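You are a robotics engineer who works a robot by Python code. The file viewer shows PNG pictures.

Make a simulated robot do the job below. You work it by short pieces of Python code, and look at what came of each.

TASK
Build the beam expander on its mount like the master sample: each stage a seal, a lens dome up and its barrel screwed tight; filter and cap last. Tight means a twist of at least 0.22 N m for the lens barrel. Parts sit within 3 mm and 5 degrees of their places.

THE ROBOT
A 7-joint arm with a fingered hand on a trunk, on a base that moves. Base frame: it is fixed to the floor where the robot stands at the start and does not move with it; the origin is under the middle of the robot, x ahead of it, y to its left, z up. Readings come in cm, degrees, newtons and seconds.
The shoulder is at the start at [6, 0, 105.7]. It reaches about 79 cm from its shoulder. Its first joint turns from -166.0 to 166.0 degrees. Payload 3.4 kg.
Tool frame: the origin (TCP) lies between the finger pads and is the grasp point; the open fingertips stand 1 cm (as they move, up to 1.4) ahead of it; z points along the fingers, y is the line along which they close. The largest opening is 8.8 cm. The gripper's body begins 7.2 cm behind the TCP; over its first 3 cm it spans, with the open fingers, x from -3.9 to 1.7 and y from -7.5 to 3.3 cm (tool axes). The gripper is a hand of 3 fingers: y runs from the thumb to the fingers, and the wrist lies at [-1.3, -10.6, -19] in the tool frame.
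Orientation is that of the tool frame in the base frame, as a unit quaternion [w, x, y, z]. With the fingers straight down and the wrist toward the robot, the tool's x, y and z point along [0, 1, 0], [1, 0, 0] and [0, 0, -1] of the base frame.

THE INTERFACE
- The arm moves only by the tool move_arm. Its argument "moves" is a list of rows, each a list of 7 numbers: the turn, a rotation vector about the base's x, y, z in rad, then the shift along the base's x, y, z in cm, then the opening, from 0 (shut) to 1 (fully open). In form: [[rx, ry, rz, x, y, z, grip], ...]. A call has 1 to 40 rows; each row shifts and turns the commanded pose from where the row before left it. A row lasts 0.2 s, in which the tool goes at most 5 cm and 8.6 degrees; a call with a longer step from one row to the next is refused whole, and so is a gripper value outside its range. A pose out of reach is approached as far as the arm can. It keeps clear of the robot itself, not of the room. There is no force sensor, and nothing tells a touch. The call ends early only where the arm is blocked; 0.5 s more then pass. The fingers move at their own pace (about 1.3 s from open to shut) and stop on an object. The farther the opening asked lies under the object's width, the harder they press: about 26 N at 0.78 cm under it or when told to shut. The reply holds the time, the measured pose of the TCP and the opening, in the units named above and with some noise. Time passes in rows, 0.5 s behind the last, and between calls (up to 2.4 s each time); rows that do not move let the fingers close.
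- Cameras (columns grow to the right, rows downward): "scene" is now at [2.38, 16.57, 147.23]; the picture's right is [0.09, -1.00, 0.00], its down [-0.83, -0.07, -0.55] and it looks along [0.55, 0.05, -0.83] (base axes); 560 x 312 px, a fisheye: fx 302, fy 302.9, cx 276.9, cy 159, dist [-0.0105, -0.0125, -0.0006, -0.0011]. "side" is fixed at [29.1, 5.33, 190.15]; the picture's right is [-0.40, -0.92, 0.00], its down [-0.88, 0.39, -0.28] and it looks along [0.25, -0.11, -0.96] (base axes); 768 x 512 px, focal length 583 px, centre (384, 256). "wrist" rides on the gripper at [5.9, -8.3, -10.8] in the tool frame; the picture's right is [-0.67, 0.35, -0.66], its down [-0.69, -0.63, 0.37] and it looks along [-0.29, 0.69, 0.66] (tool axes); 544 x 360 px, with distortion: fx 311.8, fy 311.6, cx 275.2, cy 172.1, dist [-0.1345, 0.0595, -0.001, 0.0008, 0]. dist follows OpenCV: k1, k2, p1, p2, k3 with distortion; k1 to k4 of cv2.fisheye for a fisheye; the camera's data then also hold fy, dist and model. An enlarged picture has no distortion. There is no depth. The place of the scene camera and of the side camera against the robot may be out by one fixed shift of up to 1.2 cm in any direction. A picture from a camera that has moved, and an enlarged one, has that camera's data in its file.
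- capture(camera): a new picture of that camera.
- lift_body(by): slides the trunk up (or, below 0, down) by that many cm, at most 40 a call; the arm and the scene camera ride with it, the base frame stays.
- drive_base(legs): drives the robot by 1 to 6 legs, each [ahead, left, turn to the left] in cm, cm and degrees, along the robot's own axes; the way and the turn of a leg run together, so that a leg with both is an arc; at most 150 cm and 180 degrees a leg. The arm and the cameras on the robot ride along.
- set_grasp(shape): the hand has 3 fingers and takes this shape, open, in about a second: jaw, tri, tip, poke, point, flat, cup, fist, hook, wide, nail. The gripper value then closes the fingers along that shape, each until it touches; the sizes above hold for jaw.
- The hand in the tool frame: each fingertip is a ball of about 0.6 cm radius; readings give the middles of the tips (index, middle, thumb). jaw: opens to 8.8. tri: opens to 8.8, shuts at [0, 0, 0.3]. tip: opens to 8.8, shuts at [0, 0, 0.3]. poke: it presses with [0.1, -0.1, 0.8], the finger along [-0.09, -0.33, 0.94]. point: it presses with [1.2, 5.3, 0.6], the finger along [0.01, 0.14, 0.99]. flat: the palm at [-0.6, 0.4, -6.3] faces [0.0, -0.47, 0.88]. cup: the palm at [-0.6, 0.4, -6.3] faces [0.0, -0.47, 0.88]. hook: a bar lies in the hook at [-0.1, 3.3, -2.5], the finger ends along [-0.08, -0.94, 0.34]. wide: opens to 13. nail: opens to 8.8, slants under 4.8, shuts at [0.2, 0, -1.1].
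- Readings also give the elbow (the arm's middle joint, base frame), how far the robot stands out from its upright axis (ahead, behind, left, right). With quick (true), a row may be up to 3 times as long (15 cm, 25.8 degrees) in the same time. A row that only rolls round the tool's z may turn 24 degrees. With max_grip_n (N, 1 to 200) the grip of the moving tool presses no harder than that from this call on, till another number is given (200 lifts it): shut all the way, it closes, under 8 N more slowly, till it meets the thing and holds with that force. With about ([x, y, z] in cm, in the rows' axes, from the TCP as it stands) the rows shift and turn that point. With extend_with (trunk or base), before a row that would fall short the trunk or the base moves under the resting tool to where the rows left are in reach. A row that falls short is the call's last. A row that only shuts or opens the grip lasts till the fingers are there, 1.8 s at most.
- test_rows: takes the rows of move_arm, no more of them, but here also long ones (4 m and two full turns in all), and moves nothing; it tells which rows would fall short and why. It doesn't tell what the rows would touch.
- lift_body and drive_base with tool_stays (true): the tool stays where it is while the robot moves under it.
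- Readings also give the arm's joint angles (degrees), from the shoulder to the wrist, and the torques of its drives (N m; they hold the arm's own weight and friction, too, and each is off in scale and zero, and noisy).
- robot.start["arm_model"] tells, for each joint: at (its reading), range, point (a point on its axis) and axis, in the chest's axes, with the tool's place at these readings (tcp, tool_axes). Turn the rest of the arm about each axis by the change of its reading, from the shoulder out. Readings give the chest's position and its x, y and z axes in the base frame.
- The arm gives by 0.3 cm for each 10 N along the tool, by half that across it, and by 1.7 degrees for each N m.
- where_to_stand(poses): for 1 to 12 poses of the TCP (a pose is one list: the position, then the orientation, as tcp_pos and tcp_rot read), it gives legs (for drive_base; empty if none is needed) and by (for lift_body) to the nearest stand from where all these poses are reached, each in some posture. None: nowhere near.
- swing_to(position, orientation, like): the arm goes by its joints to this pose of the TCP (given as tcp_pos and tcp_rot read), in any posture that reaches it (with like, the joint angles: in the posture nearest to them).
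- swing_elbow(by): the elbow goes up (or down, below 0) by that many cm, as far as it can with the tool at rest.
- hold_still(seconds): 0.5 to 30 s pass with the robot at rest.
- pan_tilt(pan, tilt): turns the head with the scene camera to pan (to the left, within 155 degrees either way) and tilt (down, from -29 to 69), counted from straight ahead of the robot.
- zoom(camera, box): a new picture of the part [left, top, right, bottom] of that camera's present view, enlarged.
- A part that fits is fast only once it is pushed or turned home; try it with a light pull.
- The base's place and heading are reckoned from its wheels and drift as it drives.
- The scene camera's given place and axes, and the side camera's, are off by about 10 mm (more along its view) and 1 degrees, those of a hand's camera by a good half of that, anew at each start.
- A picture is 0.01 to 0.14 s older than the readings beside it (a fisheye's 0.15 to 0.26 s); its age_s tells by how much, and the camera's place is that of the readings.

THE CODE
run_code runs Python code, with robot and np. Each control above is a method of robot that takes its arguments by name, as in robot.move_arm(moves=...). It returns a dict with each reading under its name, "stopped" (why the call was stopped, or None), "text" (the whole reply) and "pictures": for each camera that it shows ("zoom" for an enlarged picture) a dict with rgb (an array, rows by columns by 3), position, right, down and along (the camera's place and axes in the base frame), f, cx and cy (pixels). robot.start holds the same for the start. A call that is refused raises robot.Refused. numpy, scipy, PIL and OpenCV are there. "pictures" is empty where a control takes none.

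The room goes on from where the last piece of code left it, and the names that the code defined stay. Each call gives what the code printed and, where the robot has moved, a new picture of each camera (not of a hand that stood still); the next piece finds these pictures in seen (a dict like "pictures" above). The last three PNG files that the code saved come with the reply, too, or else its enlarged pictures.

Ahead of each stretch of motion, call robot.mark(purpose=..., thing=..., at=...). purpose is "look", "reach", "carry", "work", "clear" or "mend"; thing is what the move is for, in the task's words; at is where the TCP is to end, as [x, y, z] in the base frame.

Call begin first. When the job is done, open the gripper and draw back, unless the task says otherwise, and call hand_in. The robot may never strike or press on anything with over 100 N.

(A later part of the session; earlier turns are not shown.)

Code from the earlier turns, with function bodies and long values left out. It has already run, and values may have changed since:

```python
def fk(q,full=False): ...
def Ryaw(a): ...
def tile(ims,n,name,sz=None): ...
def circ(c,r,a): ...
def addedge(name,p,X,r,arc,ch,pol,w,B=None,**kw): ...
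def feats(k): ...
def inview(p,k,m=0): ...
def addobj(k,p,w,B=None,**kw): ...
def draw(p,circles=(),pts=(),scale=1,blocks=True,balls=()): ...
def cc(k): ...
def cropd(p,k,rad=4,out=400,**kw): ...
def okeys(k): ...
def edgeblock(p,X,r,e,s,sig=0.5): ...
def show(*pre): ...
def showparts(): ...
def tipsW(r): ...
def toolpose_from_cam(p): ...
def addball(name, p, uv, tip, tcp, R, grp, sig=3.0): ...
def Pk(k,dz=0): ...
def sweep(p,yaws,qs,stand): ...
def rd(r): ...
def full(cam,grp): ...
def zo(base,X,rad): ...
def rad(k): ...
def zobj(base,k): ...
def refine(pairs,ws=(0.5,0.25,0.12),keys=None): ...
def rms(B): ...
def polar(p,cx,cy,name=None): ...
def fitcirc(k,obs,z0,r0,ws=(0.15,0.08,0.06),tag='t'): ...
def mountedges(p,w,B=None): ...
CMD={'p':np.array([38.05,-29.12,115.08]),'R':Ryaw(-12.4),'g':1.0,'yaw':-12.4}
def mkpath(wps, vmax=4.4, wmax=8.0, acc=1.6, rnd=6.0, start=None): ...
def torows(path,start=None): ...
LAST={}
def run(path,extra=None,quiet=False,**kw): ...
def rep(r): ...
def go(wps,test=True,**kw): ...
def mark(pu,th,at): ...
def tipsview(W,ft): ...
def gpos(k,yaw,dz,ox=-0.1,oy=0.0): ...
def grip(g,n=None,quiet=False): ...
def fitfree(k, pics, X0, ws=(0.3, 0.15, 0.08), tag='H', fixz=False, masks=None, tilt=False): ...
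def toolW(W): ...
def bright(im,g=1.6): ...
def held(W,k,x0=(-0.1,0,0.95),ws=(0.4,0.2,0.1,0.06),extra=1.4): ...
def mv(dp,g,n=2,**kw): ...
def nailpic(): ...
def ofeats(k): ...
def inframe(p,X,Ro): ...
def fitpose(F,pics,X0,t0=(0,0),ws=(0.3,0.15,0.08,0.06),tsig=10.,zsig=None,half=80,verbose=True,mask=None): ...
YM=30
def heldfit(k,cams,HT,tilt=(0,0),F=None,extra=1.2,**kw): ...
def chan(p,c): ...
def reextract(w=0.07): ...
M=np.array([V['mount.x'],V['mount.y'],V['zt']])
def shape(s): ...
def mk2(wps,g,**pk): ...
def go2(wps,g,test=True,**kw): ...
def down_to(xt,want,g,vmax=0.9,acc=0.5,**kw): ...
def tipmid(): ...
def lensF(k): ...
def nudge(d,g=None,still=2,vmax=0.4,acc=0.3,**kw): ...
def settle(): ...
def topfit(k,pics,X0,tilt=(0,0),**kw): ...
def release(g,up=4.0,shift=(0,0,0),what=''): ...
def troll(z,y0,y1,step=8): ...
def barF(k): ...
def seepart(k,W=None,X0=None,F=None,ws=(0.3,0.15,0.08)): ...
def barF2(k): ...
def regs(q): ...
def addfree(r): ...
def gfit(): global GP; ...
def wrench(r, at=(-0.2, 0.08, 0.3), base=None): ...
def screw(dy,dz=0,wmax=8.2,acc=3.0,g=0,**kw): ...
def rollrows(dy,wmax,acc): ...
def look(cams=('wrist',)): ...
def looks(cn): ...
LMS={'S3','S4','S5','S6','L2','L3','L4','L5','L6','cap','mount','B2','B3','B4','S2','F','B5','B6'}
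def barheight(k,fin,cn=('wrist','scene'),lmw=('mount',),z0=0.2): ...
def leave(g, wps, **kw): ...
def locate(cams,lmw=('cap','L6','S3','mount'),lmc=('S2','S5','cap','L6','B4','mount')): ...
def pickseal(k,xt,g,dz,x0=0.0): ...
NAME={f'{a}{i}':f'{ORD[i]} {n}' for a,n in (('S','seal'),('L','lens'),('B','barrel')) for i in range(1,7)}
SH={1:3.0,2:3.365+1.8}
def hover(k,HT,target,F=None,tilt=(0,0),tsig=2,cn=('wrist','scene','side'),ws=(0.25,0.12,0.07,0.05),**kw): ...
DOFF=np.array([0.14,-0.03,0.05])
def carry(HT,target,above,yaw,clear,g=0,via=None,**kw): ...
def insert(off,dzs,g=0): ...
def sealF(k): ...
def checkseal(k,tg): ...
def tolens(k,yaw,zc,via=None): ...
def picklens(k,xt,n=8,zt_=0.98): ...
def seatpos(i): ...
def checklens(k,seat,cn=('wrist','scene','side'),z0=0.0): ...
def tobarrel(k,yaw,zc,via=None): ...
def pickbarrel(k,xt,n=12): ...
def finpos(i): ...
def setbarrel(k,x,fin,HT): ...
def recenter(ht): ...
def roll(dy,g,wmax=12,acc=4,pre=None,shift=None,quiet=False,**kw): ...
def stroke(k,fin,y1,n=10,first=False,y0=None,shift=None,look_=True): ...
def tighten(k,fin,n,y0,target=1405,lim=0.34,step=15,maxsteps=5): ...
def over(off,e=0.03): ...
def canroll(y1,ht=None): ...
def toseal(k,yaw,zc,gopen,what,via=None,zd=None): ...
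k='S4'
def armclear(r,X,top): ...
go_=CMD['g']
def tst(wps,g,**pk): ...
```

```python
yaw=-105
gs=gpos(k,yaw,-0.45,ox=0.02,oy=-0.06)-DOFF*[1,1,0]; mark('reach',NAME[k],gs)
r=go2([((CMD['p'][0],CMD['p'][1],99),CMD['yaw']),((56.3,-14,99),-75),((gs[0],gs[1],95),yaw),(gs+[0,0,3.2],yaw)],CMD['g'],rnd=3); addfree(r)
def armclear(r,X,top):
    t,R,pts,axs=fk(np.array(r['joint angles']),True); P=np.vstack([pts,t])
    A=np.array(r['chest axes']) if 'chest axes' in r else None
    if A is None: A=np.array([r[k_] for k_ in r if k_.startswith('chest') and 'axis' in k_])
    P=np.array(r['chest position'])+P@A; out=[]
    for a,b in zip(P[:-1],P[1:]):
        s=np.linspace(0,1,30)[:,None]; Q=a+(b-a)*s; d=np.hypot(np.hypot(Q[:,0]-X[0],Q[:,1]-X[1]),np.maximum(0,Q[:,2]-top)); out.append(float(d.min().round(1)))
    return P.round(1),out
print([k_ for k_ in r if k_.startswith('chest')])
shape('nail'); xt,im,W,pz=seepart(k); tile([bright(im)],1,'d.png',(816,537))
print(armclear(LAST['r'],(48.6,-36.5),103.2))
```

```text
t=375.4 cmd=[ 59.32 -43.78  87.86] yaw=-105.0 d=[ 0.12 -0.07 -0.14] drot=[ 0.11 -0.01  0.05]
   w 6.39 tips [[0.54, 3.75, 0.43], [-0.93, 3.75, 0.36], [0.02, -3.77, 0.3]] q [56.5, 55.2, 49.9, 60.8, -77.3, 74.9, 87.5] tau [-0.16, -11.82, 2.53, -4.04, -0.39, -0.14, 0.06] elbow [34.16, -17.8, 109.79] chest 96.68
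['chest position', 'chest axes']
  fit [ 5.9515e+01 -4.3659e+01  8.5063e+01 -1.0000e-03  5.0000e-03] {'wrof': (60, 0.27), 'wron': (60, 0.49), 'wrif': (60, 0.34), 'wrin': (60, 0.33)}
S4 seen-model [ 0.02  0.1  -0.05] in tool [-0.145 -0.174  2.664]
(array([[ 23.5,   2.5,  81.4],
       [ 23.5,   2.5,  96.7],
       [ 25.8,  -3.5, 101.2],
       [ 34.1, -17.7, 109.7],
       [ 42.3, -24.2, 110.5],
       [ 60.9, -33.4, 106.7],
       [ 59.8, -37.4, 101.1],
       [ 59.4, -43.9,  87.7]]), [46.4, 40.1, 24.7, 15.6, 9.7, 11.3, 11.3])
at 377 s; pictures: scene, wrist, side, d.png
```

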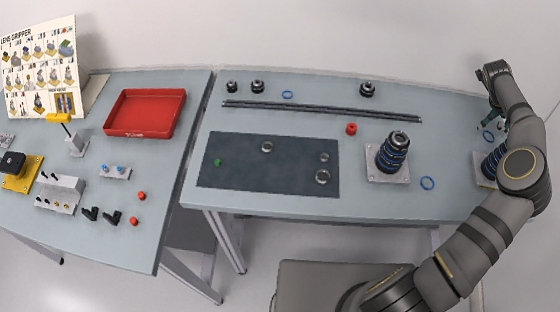

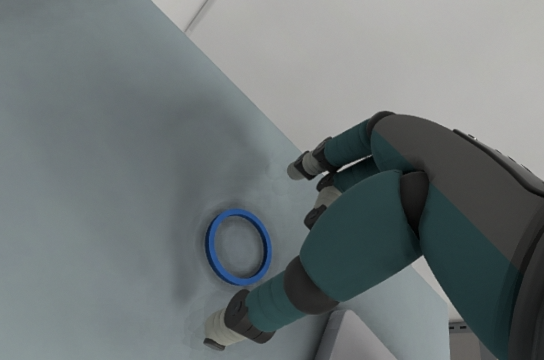

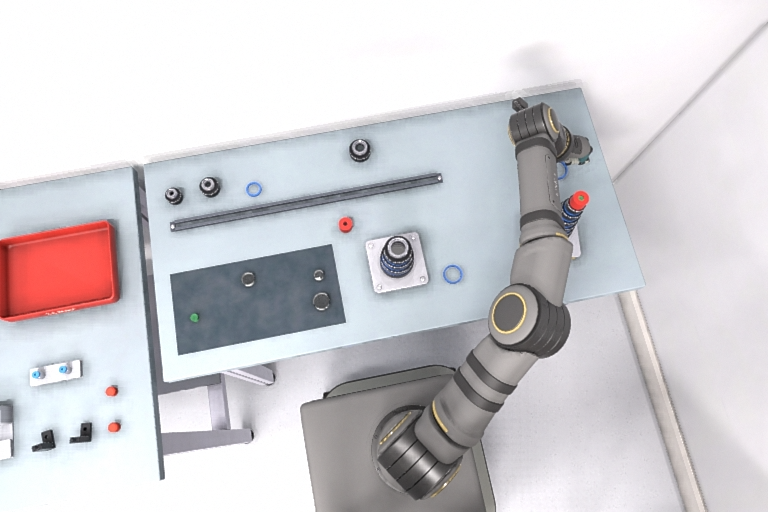

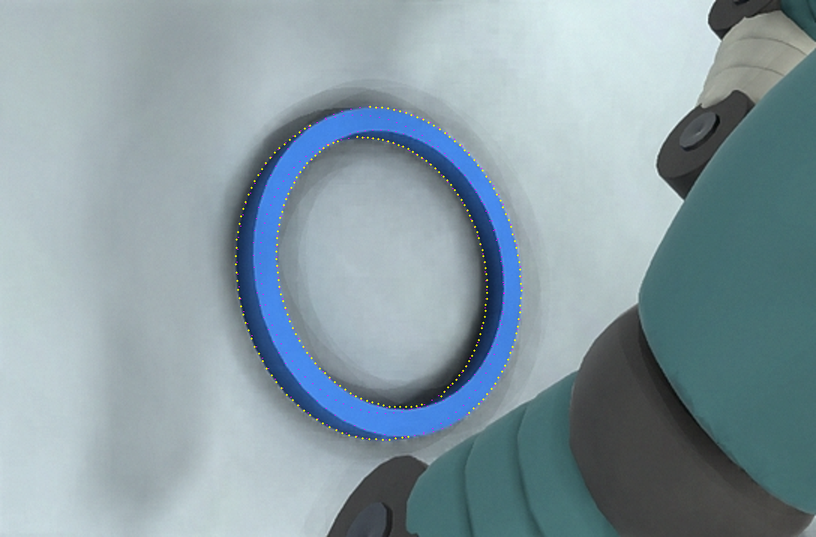

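```python
LMS.discard(k)
HT,tl=pickseal(k,xt,0.515,-0.5,x0=-0.03)
print(armclear(LAST['r'],(48.6,-36.5),103.2)[1])
```

```text
t=381.2 cmd=[ 59.24 -43.64  84.7 ] yaw=-105.0 d=[ 0.17 -0.15 -0.19] drot=[ 0.11 -0.01  0.05]
   w 4.24 tips [[0.07, 2.64, -1.1], [-0.69, -0.3, -3.97], [0.03, -2.69, -1.09]] q [56.6, 56.5, 47.8, 64.1, -78.3, 71.7, 91.1] tau [0.11, -11.42, 2.83, -3.74, -0.24, -0.08, 0.01] elbow [34.01, -18.12, 109.43] chest 96.68
t=382.1 cmd=[ 59.24 -43.64  84.7 ] yaw=-105.0 d=[ 0.17 -0.14 -0.14] drot=[ 0.11 -0.01  0.05]
   w 3.67 tips [[0.11, 2.34, -1.19], [-0.67, -0.3, -4.28], [-0.03, -2.49, -1.2]] q [56.6, 56.5, 47.8, 64.0, -78.3, 71.7, 91.1] tau [0.2, -11.62, 2.75, -3.43, -0.09, 0.0, -0.02] elbow [34.01, -18.12, 109.43] chest 96.68
   force [-0.4  0.   1.6] moment [ 0.06  0.01 -0.06] sd 0.04
t=383.5 cmd=[ 59.24 -43.64  86.3 ] yaw=-105.0 d=[ 0.19 -0.15 -0.17] drot=[ 0.11 -0.01  0.05]
   w 3.43 tips [[0.11, 2.34, -1.19], [-0.66, -0.37, -4.61], [0.11, -2.44, -1.1]] q [56.3, 55.4, 48.2, 62.8, -77.1, 73.0, 89.5] tau [0.14, -12.35, 2.77, -4.03, -0.4, -0.07, 0.06] elbow [34.38, -17.81, 109.89] chest 96.68
  fit [ 59.615 -43.766  86.54   -0.512  -0.201] {'wrof': (57, 0.57), 'wron': (41, 0.48), 'wrif': (60, 0.54), 'wrin': (45, 0.39)}
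held in tool [ 0.091  0.    -0.301] tilt [-0.4  0.3 -0. ] height 1.43
[46.4, 40.1, 24.5, 15.3, 9.3, 11.3, 11.3]
at 384 s; pictures: scene, wrist, side, d.png
```

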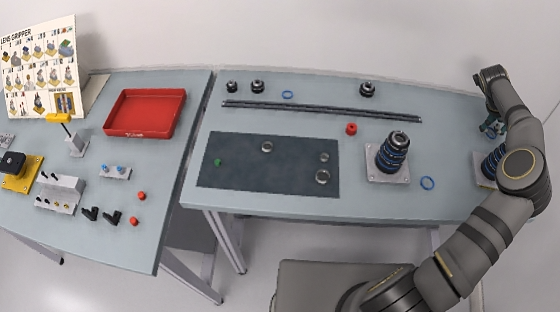

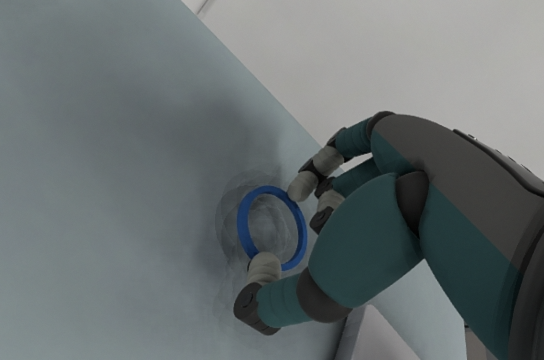

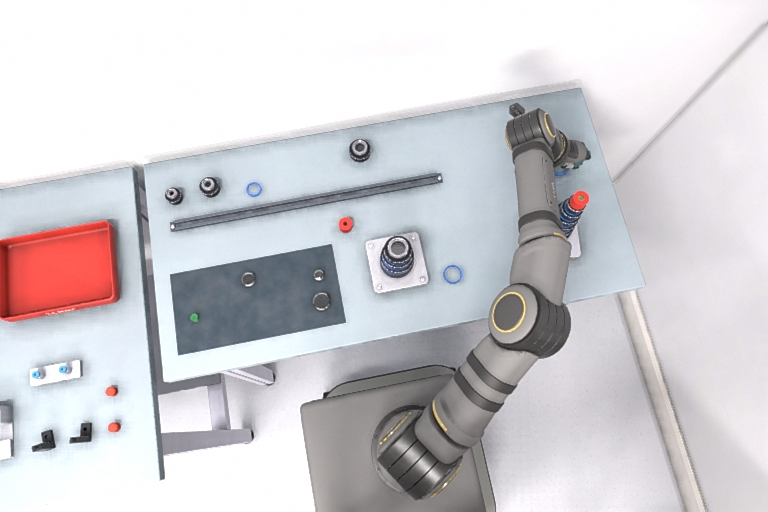

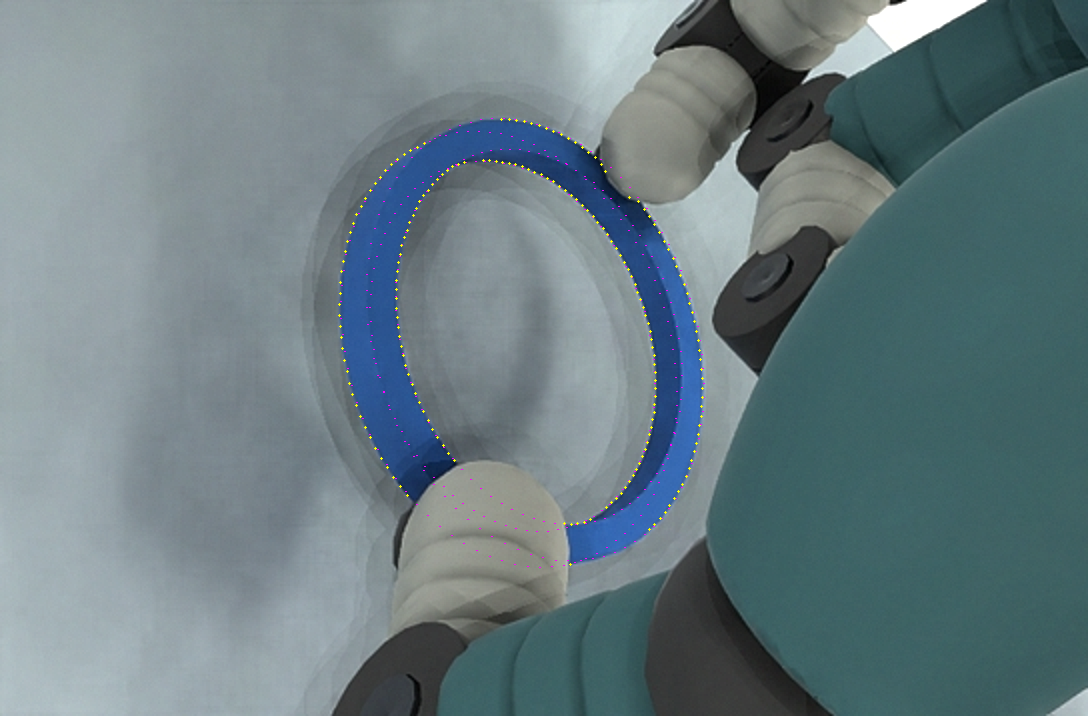

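```python
tg=M+[0,0,SH[4]]
hov=tg+[0,0,1.45]-Ryaw(YM)@HT-DOFF; z=hov[2]+2.0
r=go2([((59.6,-42,z-3),-104),((59.3,-33,z),-85),((hov[0],hov[1],z),YM),(hov,YM)],0,vmax=4.0,acc=1.3,rnd=3); settle()
x,cams,pics=hover(k,HT,tg,tsig=10,lmw=('cap','L6','S5','mount'))
```

```text
t=388.5 cmd=[54.5  -7.92 95.7 ] yaw=30.0 d=[ 0.13 -0.16 -0.16] drot=[ 0.24 -0.27  0.25]
   w 3.28 tips [[0.07, 2.1, -0.97], [-0.67, -0.33, -4.56], [0.04, -2.47, -1.14]] q [103.5, 67.7, 117.4, 123.5, -46.1, 62.4, -16.3] tau [0.52, -5.15, 4.5, -2.72, 0.12, -0.51, 0.02] elbow [15.95, -19.92, 108.07] chest 96.67
t=389.0 cmd=[54.5  -7.92 95.7 ] yaw=30.0 d=[ 0.13 -0.18 -0.15] drot=[ 0.24 -0.27  0.25]
   w 3.28 tips [[0.07, 2.1, -0.97], [-0.67, -0.33, -4.56], [0.04, -2.47, -1.14]] q [103.6, 67.7, 117.4, 123.5, -46.1, 62.4, -16.3] tau [0.05, -5.77, 4.89, -2.65, 0.15, -0.45, 0.03] elbow [15.95, -19.92, 108.07] chest 96.67
  wrist ['L6', 'cap', 'mount'] 6 corr [0.02, 0.13, -0.02, 0.16, 0.04, -0.01]
  scene ['B4', 'L6', 'S5', 'cap', 'mount'] 12 corr [-0.01, 0.01, 0.0, -0.0, -0.01, -0.01]
  fit [54.361 -7.767 95.819  5.407  3.901] {'wrof': (60, 0.29), 'wron': (45, 0.55), 'wrif': (60, 0.71), 'wrin': (44, 1.32), 'scof': (49, 0.74), 'scon': (60, 1.0), 'scif': (60, 0.44), 'scin': (60, 0.25), 'sion': (54, 2.42), 'siif': (12, 0.6), 'siin': (56, 0.62)}
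offset [-0.23   0.101  1.214] tilt [5.41 3.9 ] in tool [ 0.396 -0.022 -0.212]
at 389 s; pictures: scene, wrist, side, d.png
```

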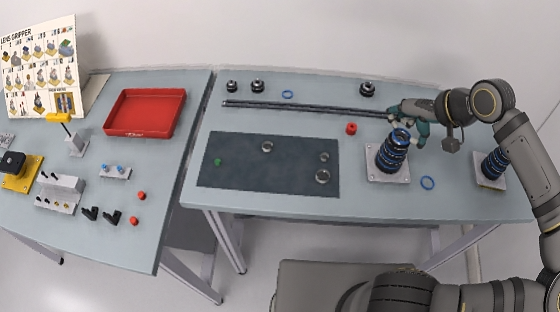

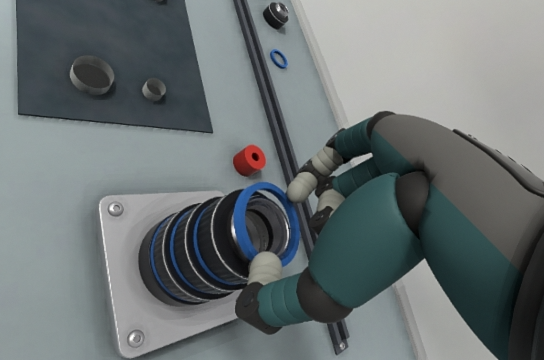

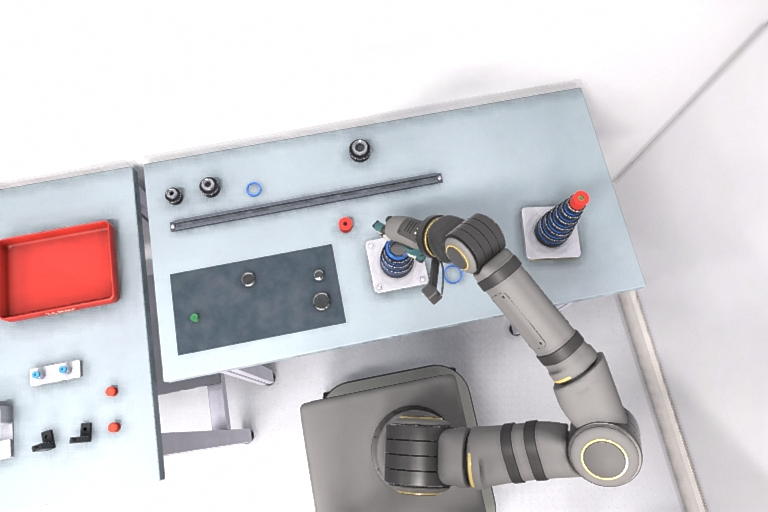

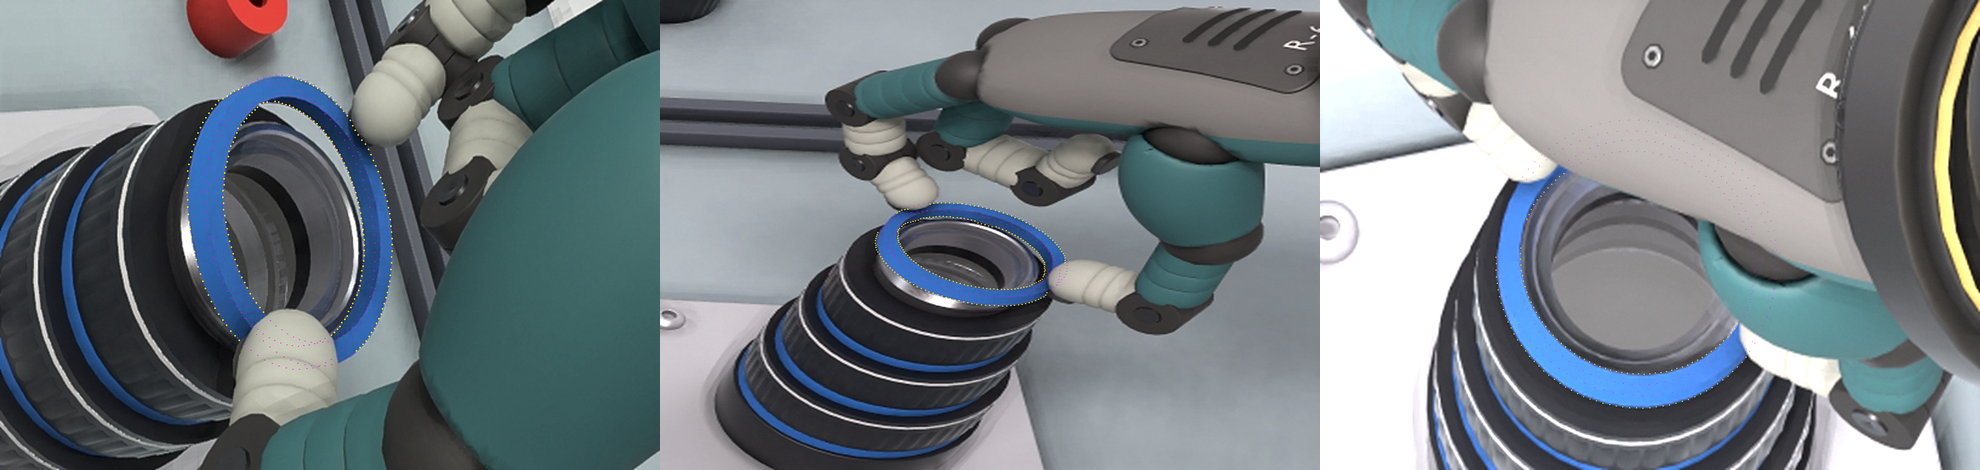

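```python
off=over(x[:3]-tg+Ryaw(YM)@[0.05,0,0],0.04); d=off[2]-0.3
r=insert(off,[-.02*d,-.12*d,-.4*d,-.75*d,-d]); wrench(r)
x,cams,pics=hover(k,np.array([0.42,0,-0.22]),tg,tsig=10,F=sealF(k),tilt=(4,3),lmw=('cap','L6','S5','mount'))
```

```text
t=390.6 cmd=[54.79 -8.08 94.79] yaw=30.0 d=[ 0.09 -0.22  0.15] drot=[ 0.24 -0.27  0.25]
   w 2.95 tips [[0.16, 1.84, -1.2], [-0.67, -0.33, -4.56], [0.07, -2.29, -1.22]] q [103.1, 67.8, 115.9, 123.7, -46.9, 61.4, -16.7] tau [-1.43, -5.29, 4.04, -1.32, 0.53, -1.0, 0.1] elbow [16.05, -20.02, 108.23] chest 96.72
   force [1.2 5.5 4.4] moment [-0.02  0.   -0.  ] sd 0.04
  wrist ['L6', 'cap', 'mount'] 6 corr [-0.06, -0.0, 0.06, -0.01, -0.08, -0.04]
  scene ['B4', 'L6', 'S5', 'cap', 'mount'] 12 corr [-0.01, 0.01, 0.0, -0.0, -0.0, -0.01]
  fit [54.641 -7.852 95.142 11.421 11.639] {'wron': (46, 1.25), 'wrin': (46, 0.83), 'wrof': (19, 0.19), 'scon': (60, 0.8), 'scin': (60, 0.73), 'scof': (13, 0.17), 'sion': (55, 2.53), 'siin': (58, 1.19), 'siof': (7, 1.03)}
offset [0.049 0.016 0.537] tilt [11.42 11.64] in tool [ 0.55   0.18  -0.284]
at 398 s; pictures: scene, wrist, side, d.png
```

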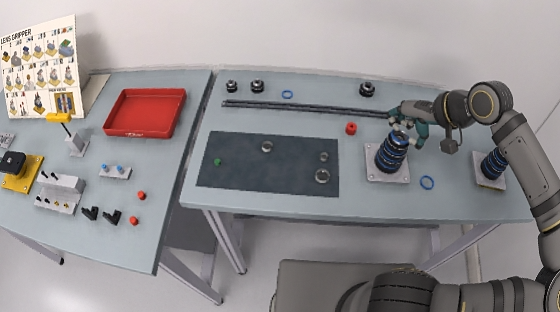

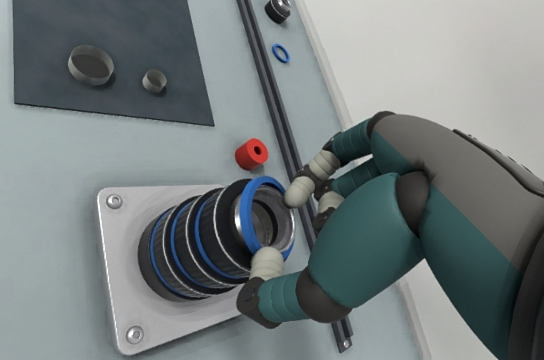

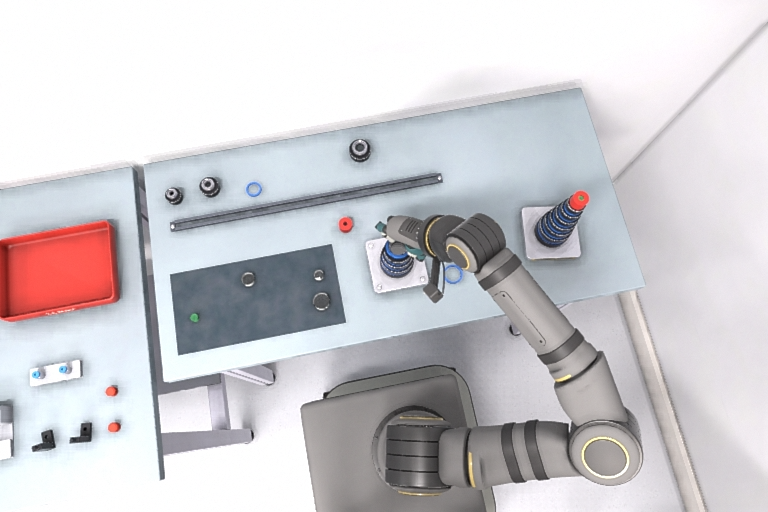

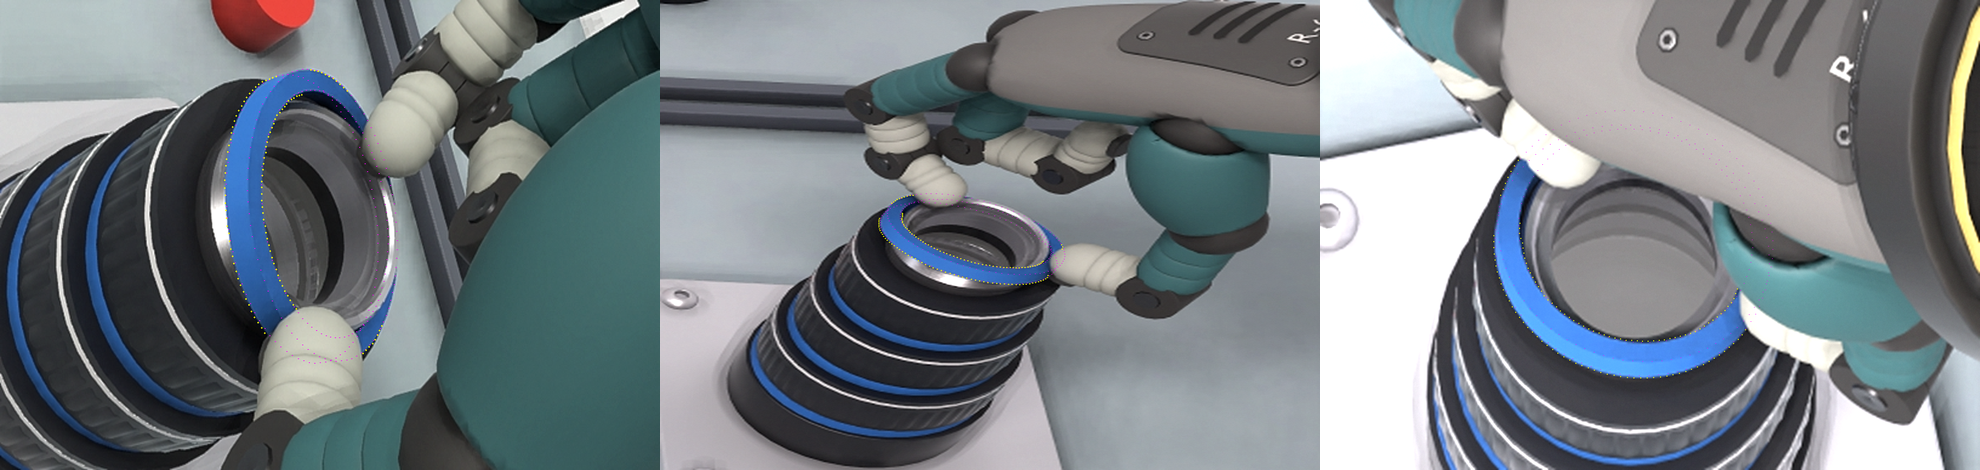

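```python
release(0.52,4.0,Ryaw(YM)@[0.12,0,0.0],NAME[k])
x=checkseal(k,tg)
```

```text
t=401.2 cmd=[54.73 -7.98 98.79] yaw=30.0 d=[ 0.25 -0.08 -0.27] drot=[ 0.24 -0.27  0.16]
   w 4.62 tips [[0.03, 2.96, -1.14], [-0.79, -0.32, -3.95], [-0.01, -2.9, -1.11]] q [101.5, 66.5, 120.6, 118.9, -44.2, 66.4, -15.4] tau [-0.21, -6.04, 4.74, -3.01, 0.26, -0.39, 0.03] elbow [16.67, -19.86, 109.01] chest 96.81
  wrist ['L6', 'cap', 'mount'] 6 corr [-0.05, 0.09, -0.05, 0.01, -0.02, 0.03]
  scene ['B4', 'L6', 'S5', 'cap', 'mount'] 12 corr [-0.01, 0.01, 0.01, -0.01, -0.01, -0.01]
  fit [54.576 -7.843 94.502  1.506  3.414] {'wron': (60, 0.51), 'wrin': (60, 1.25), 'scon': (60, 1.2), 'scin': (60, 0.45), 'sion': (60, 0.71), 'siin': (60, 0.83)}
offset [-0.015  0.025 -0.103] tilt [1.5 3.4]
at 401 s; pictures: scene, wrist, side, d.png
```

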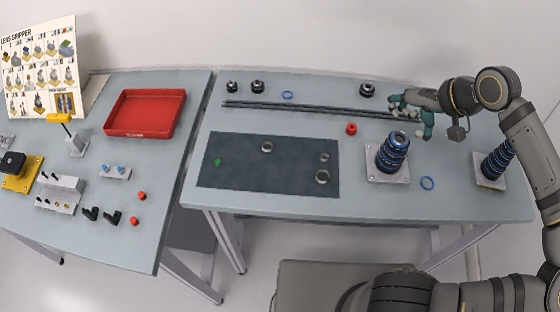

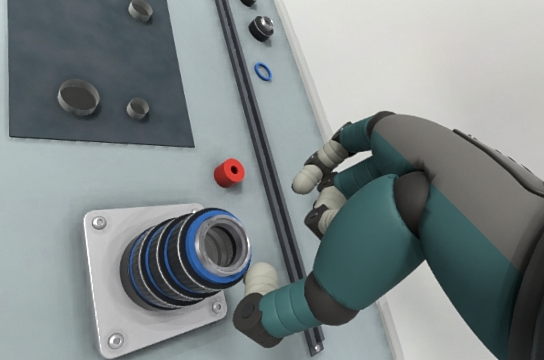

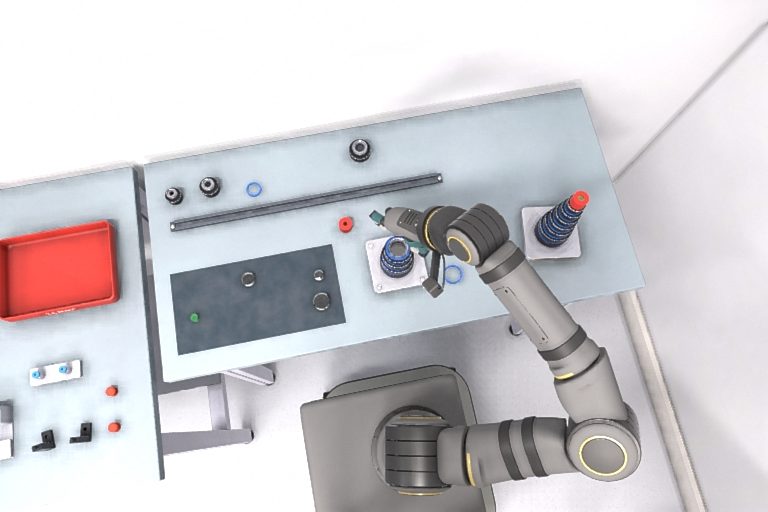

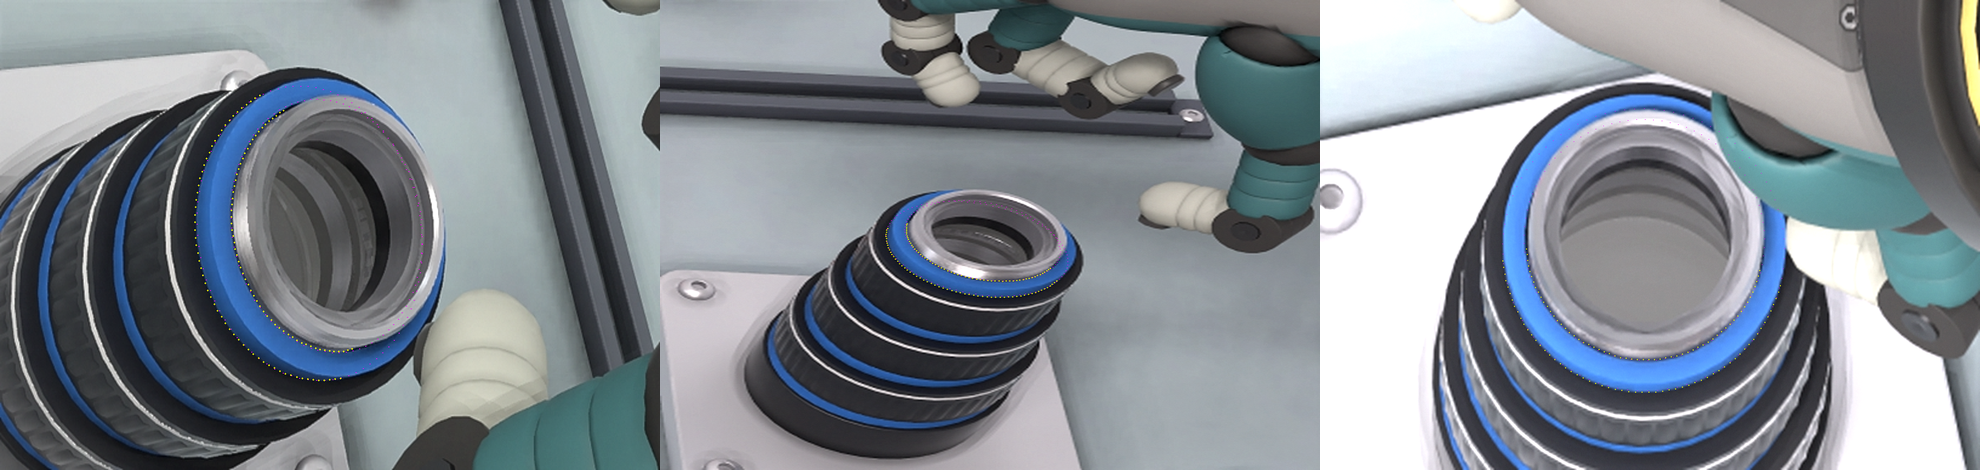

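```python
k='L4'
xt=tolens(k,55,95.5,via=[((54.0,1.0,98.8),43)])
print(armclear(LAST['r'],M,95.4)[1])
```

```text
t=404.5 cmd=[53.06  7.51 88.55] yaw=55.0 d=[-0.   -0.01 -0.11] drot=[0.   0.   0.09]
   w 4.18 tips [[0.5, 2.55, 0.28], [-0.92, 2.67, 0.34], [-0.04, -2.75, 0.32]] q [86.2, 64.8, 110.4, 138.2, -48.3, 48.0, -17.0] tau [-0.08, -4.89, 4.47, -3.07, 0.22, -0.4, 0.07] elbow [23.22, -20.62, 108.98] chest 96.66
  fit [ 5.3256e+01  7.4120e+00  8.5426e+01  4.0000e-03 -3.0000e-03] {'wrof': (59, 0.05), 'wron': (43, 0.11), 'wrin': (44, 0.16)}
L4 seen-model [-0.07  0.02  0.06] in tool [-0.2    0.109  3.05 ]
[32.9, 32.6, 32.7, 27.4, 14.8, 12.1, 11.8]
at 404 s; pictures: scene, wrist, side, d.png
```

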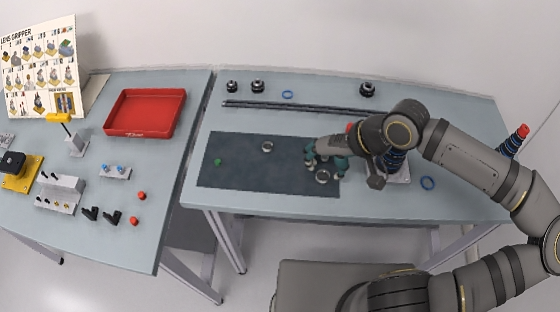

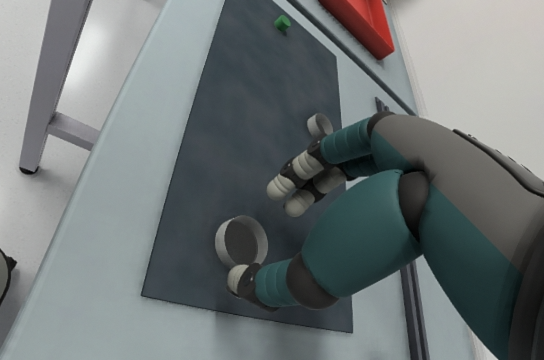

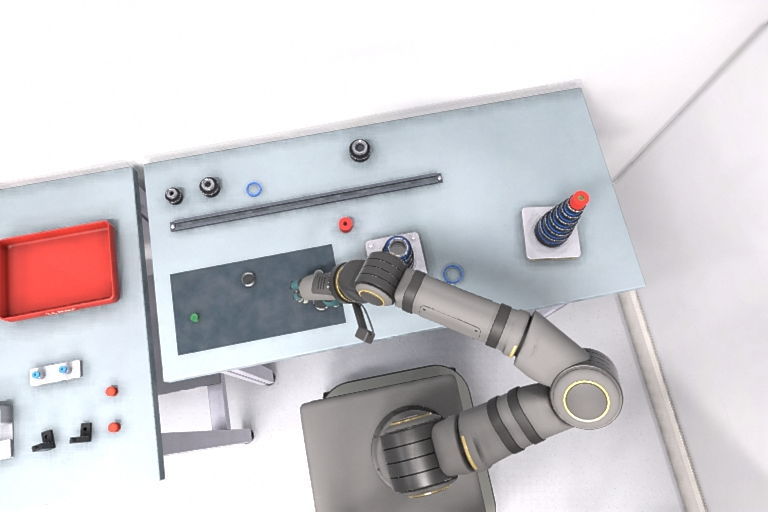

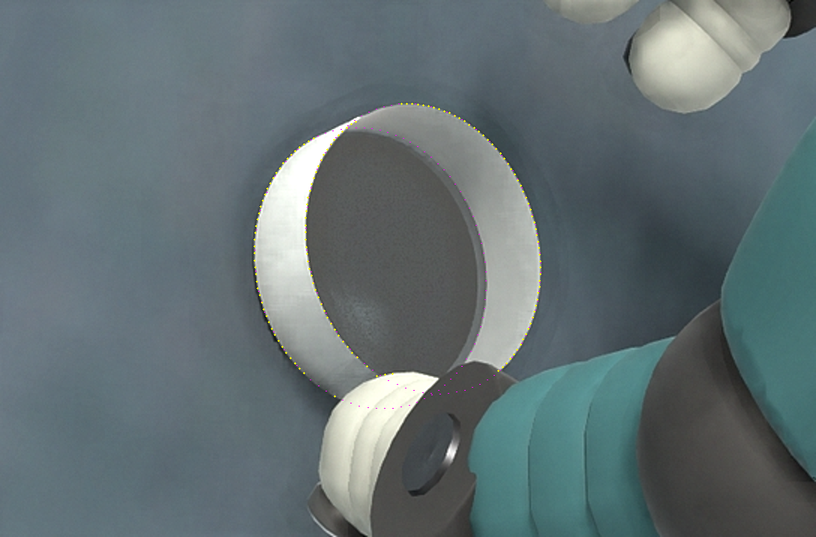

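```python
HT=picklens(k,xt,zt_=1.0)
seat=seatpos(4); mark('carry',NAME[k],seat+[0,0,1.0])
HT=np.array([HT[0],tipmid(),HT[2]])
carry(HT,seat,0.65,YM,2.0)
x,cams,pics=hover(k,np.array([HT[0],tipmid(),HT[2]+0.02]),seat,F=lensF(k),tsig=5,lmw=('cap','L6','S5','mount'))
```

```text
t=405.9 cmd=[53.15  7.58 86.49] yaw=55.0 d=[ 0.29 -0.02 -0.06] drot=[0.   0.   0.09]
   w 4.18 tips [[0.5, 2.55, 0.28], [-0.92, 2.67, 0.34], [-0.04, -2.75, 0.32]] q [85.2, 64.1, 106.1, 139.5, -50.8, 44.3, -17.1] tau [0.03, -5.14, 4.06, -2.28, 0.1, -0.53, 0.05] elbow [23.77, -20.71, 109.02] chest 96.66
t=407.3 cmd=[53.15  7.58 86.49] yaw=55.0 d=[ 0.29 -0.03 -0.06] drot=[0.   0.   0.09]
   w 2.2 tips [[0.54, 1.59, 0.35], [-0.87, 1.72, 0.26], [-0.06, -1.91, 0.2]] q [85.2, 64.1, 106.2, 139.5, -50.8, 44.3, -17.1] tau [0.14, -4.45, 4.17, -2.44, 0.19, -0.47, 0.05] elbow [23.77, -20.71, 109.02] chest 96.66
  fit [ 5.3423e+01  7.4100e+00  8.5442e+01 -2.0000e-03  7.0000e-03] {'wrof': (20, 0.18), 'wron': (36, 0.12), 'wrin': (32, 0.16)}
L4 seen-model [ 0.    0.06 -0.03] in tool [-0.138 -0.036  1.033]
t=410.5 cmd=[54.46 -7.67 96.91] yaw=30.0 d=[ 0.25  0.04 -0.17] drot=[ 0.04 -0.16 -0.  ]
   w 2.19 tips [[0.54, 1.59, 0.35], [-0.89, 1.59, 0.31], [-0.06, -1.91, 0.2]] q [102.6, 67.3, 119.4, 122.2, -45.7, 64.1, -14.7] tau [-0.22, -5.91, 4.53, -2.66, 0.15, -0.53, 0.08] elbow [16.09, -20.01, 107.88] chest 96.73
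t=411.0 cmd=[54.46 -7.67 96.91] yaw=30.0 d=[ 0.26  0.04 -0.17] drot=[ 0.04 -0.16 -0.  ]
   w 2.19 tips [[0.54, 1.59, 0.35], [-0.89, 1.59, 0.31], [-0.06, -1.91, 0.2]] q [102.6, 67.3, 119.4, 122.2, -45.7, 64.1, -14.8] tau [0.14, -5.44, 4.57, -2.92, 0.21, -0.48, 0.04] elbow [16.09, -20.01, 107.88] chest 96.73
  wrist ['L6', 'cap', 'mount'] 6 corr [0.04, 0.03, -0.1, 0.0, -0.02, -0.14]
  scene ['B4', 'L6', 'S5', 'cap', 'mount'] 12 corr [-0.01, 0.01, 0.01, -0.0, -0.0, -0.01]
  fit [54.7   -7.843 95.851 -0.422 -0.353] {'wron': (36, 0.13), 'wrin': (34, 0.09), 'scon': (52, 0.08), 'scin': (39, 0.17), 'sion': (44, 0.16), 'siin': (41, 0.16)}
offset [0.109 0.025 0.571] tilt [-0.42 -0.35] in tool [-0.181 -0.065  0.992]
at 411 s; pictures: scene, wrist, side, d.png
```

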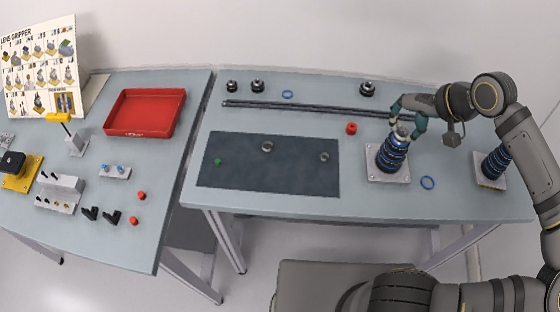

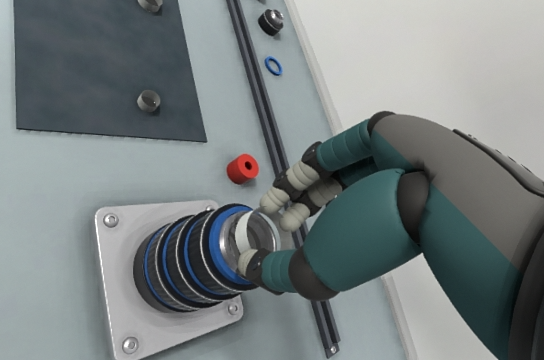

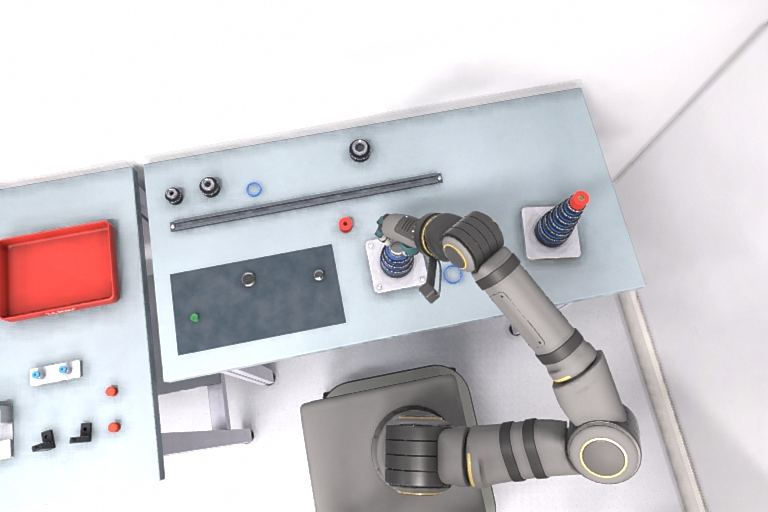

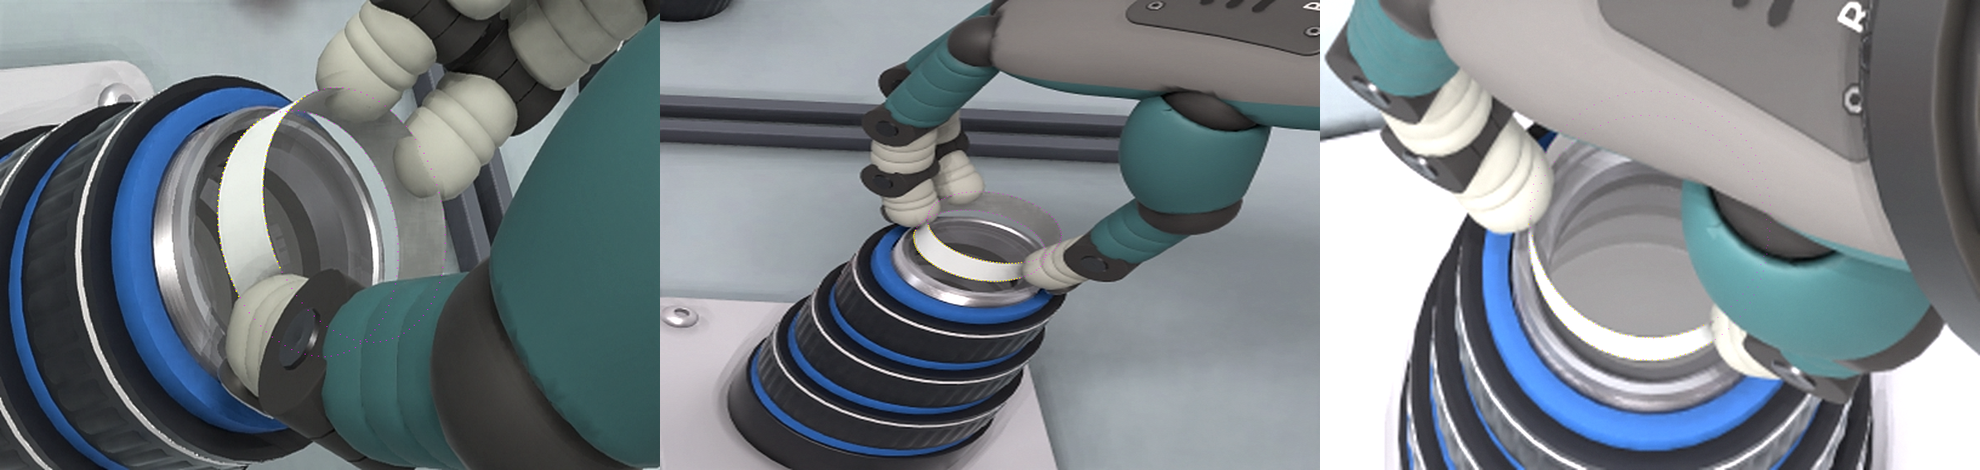

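```python
off=over(x[:3]-seat,0.02); d=off[2]+0.02
r=insert(off,[-.03*d,-.2*d,-.5*d,-.82*d,-d]); wrench(r); settle()
x1=checklens(k,seat)
```

```text
t=412.2 cmd=[54.33 -7.7  96.32] yaw=30.0 d=[ 0.15 -0.04 -0.02] drot=[ 0.14 -0.21 -0.  ]
   w 2.1 tips [[0.58, 1.28, 0.33], [-1.1, 1.48, 0.21], [0.04, -1.69, 0.15]] q [103.1, 67.7, 119.0, 123.2, -46.1, 63.5, -14.9] tau [-0.11, -5.73, 3.51, -2.5, 0.0, -0.25, -0.02] elbow [16.24, -20.18, 108.17] chest 96.74
   force [-0.6  0.5  3.2] moment [ 0.01  0.01 -0.05] sd 0.04
t=412.7 cmd=[54.33 -7.7  96.32] yaw=30.0 d=[ 0.16 -0.04 -0.03] drot=[ 0.14 -0.21 -0.  ]
   w 2.01 tips [[0.58, 1.28, 0.33], [-1.1, 1.48, 0.21], [0.04, -1.69, 0.15]] q [103.1, 67.8, 119.0, 123.2, -46.1, 63.5, -14.9] tau [0.08, -5.48, 3.79, -2.42, 0.01, -0.24, -0.01] elbow [16.24, -20.18, 108.17] chest 96.73
  wrist ['L6', 'cap', 'mount'] 6 corr [0.09, 0.01, -0.06, -0.02, -0.03, -0.1]
  scene ['B4', 'L6', 'S5', 'cap', 'mount'] 12 corr [-0.0, 0.02, 0.02, -0.0, -0.0, -0.01]
  fit [54.552 -7.874 95.369  1.398  2.725] {'wrin': (32, 0.07), 'scin': (34, 0.06), 'siin': (36, 0.12)}
offset [-0.04  -0.006  0.089] tilt [1.4 2.7]
at 413 s; pictures: scene, wrist, side, d.png
```

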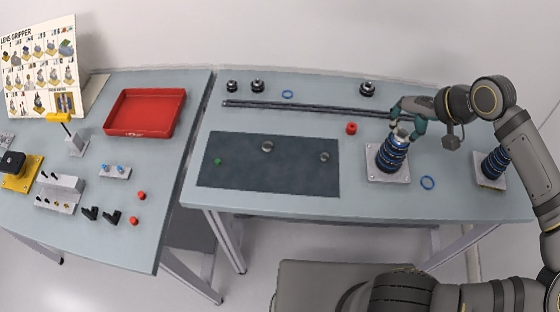

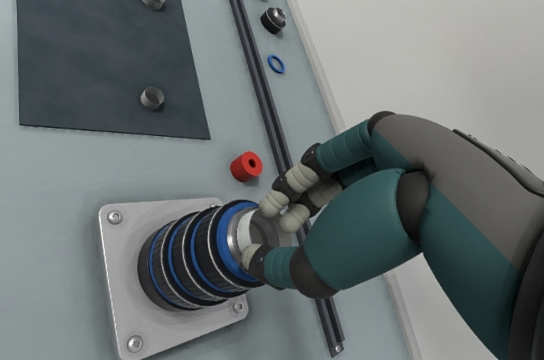

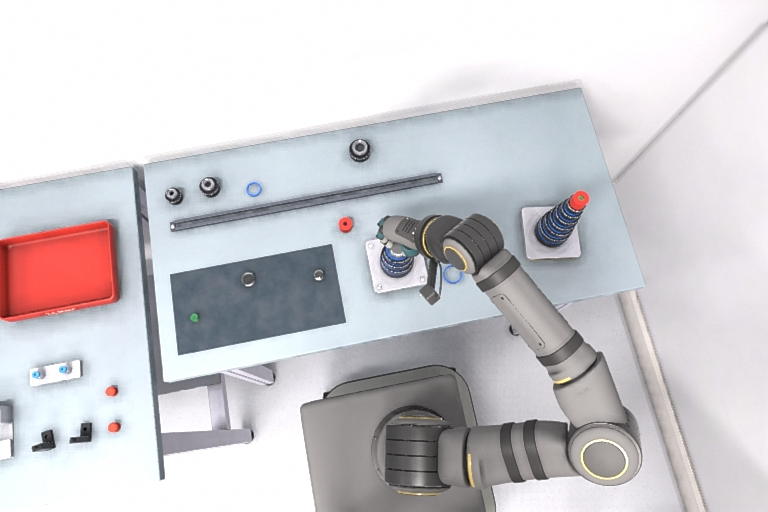

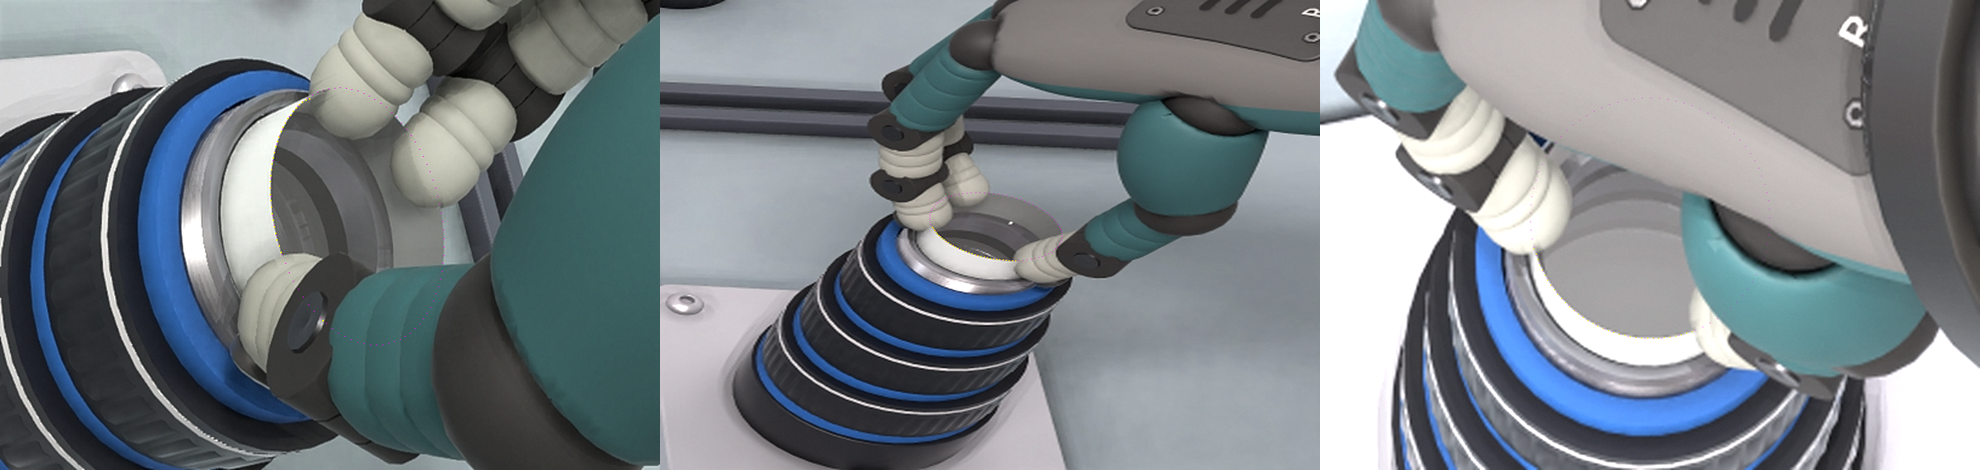

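```python
release((2*rad(k)+1.9)/8.8,3.5,(0.075,-0.015,0),NAME[k])
x1=checklens(k,seat)
```

```text
t=415.4 cmd=[54.41 -7.72 99.82] yaw=30.0 d=[ 0.24 -0.02 -0.14] drot=[ 0.04 -0.16 -0.  ]
   w 4.69 tips [[0.41, 3.04, 0.31], [-0.95, 2.97, 0.36], [-0.03, -3.13, 0.22]] q [101.6, 65.6, 122.7, 117.9, -43.0, 67.8, -14.8] tau [0.17, -5.48, 4.57, -3.18, 0.23, -0.4, -0.01] elbow [16.73, -19.63, 109.25] chest 96.73
  wrist ['L6', 'cap', 'mount'] 6 corr [-0.05, 0.02, -0.03, 0.01, 0.03, -0.08]
  scene ['B4', 'L6', 'S5', 'cap', 'mount'] 12 corr [-0.01, 0.02, 0.01, -0.0, -0.0, -0.01]
  fit [ 5.4622e+01 -7.8920e+00  9.5250e+01 -6.6700e-01 -6.8000e-02] {'wrin': (53, 0.49), 'scin': (57, 0.2), 'siin': (59, 0.31)}
offset [ 0.03  -0.024 -0.03 ] tilt [-0.7 -0.1]
at 415 s; pictures: scene, wrist, side, d.png
```

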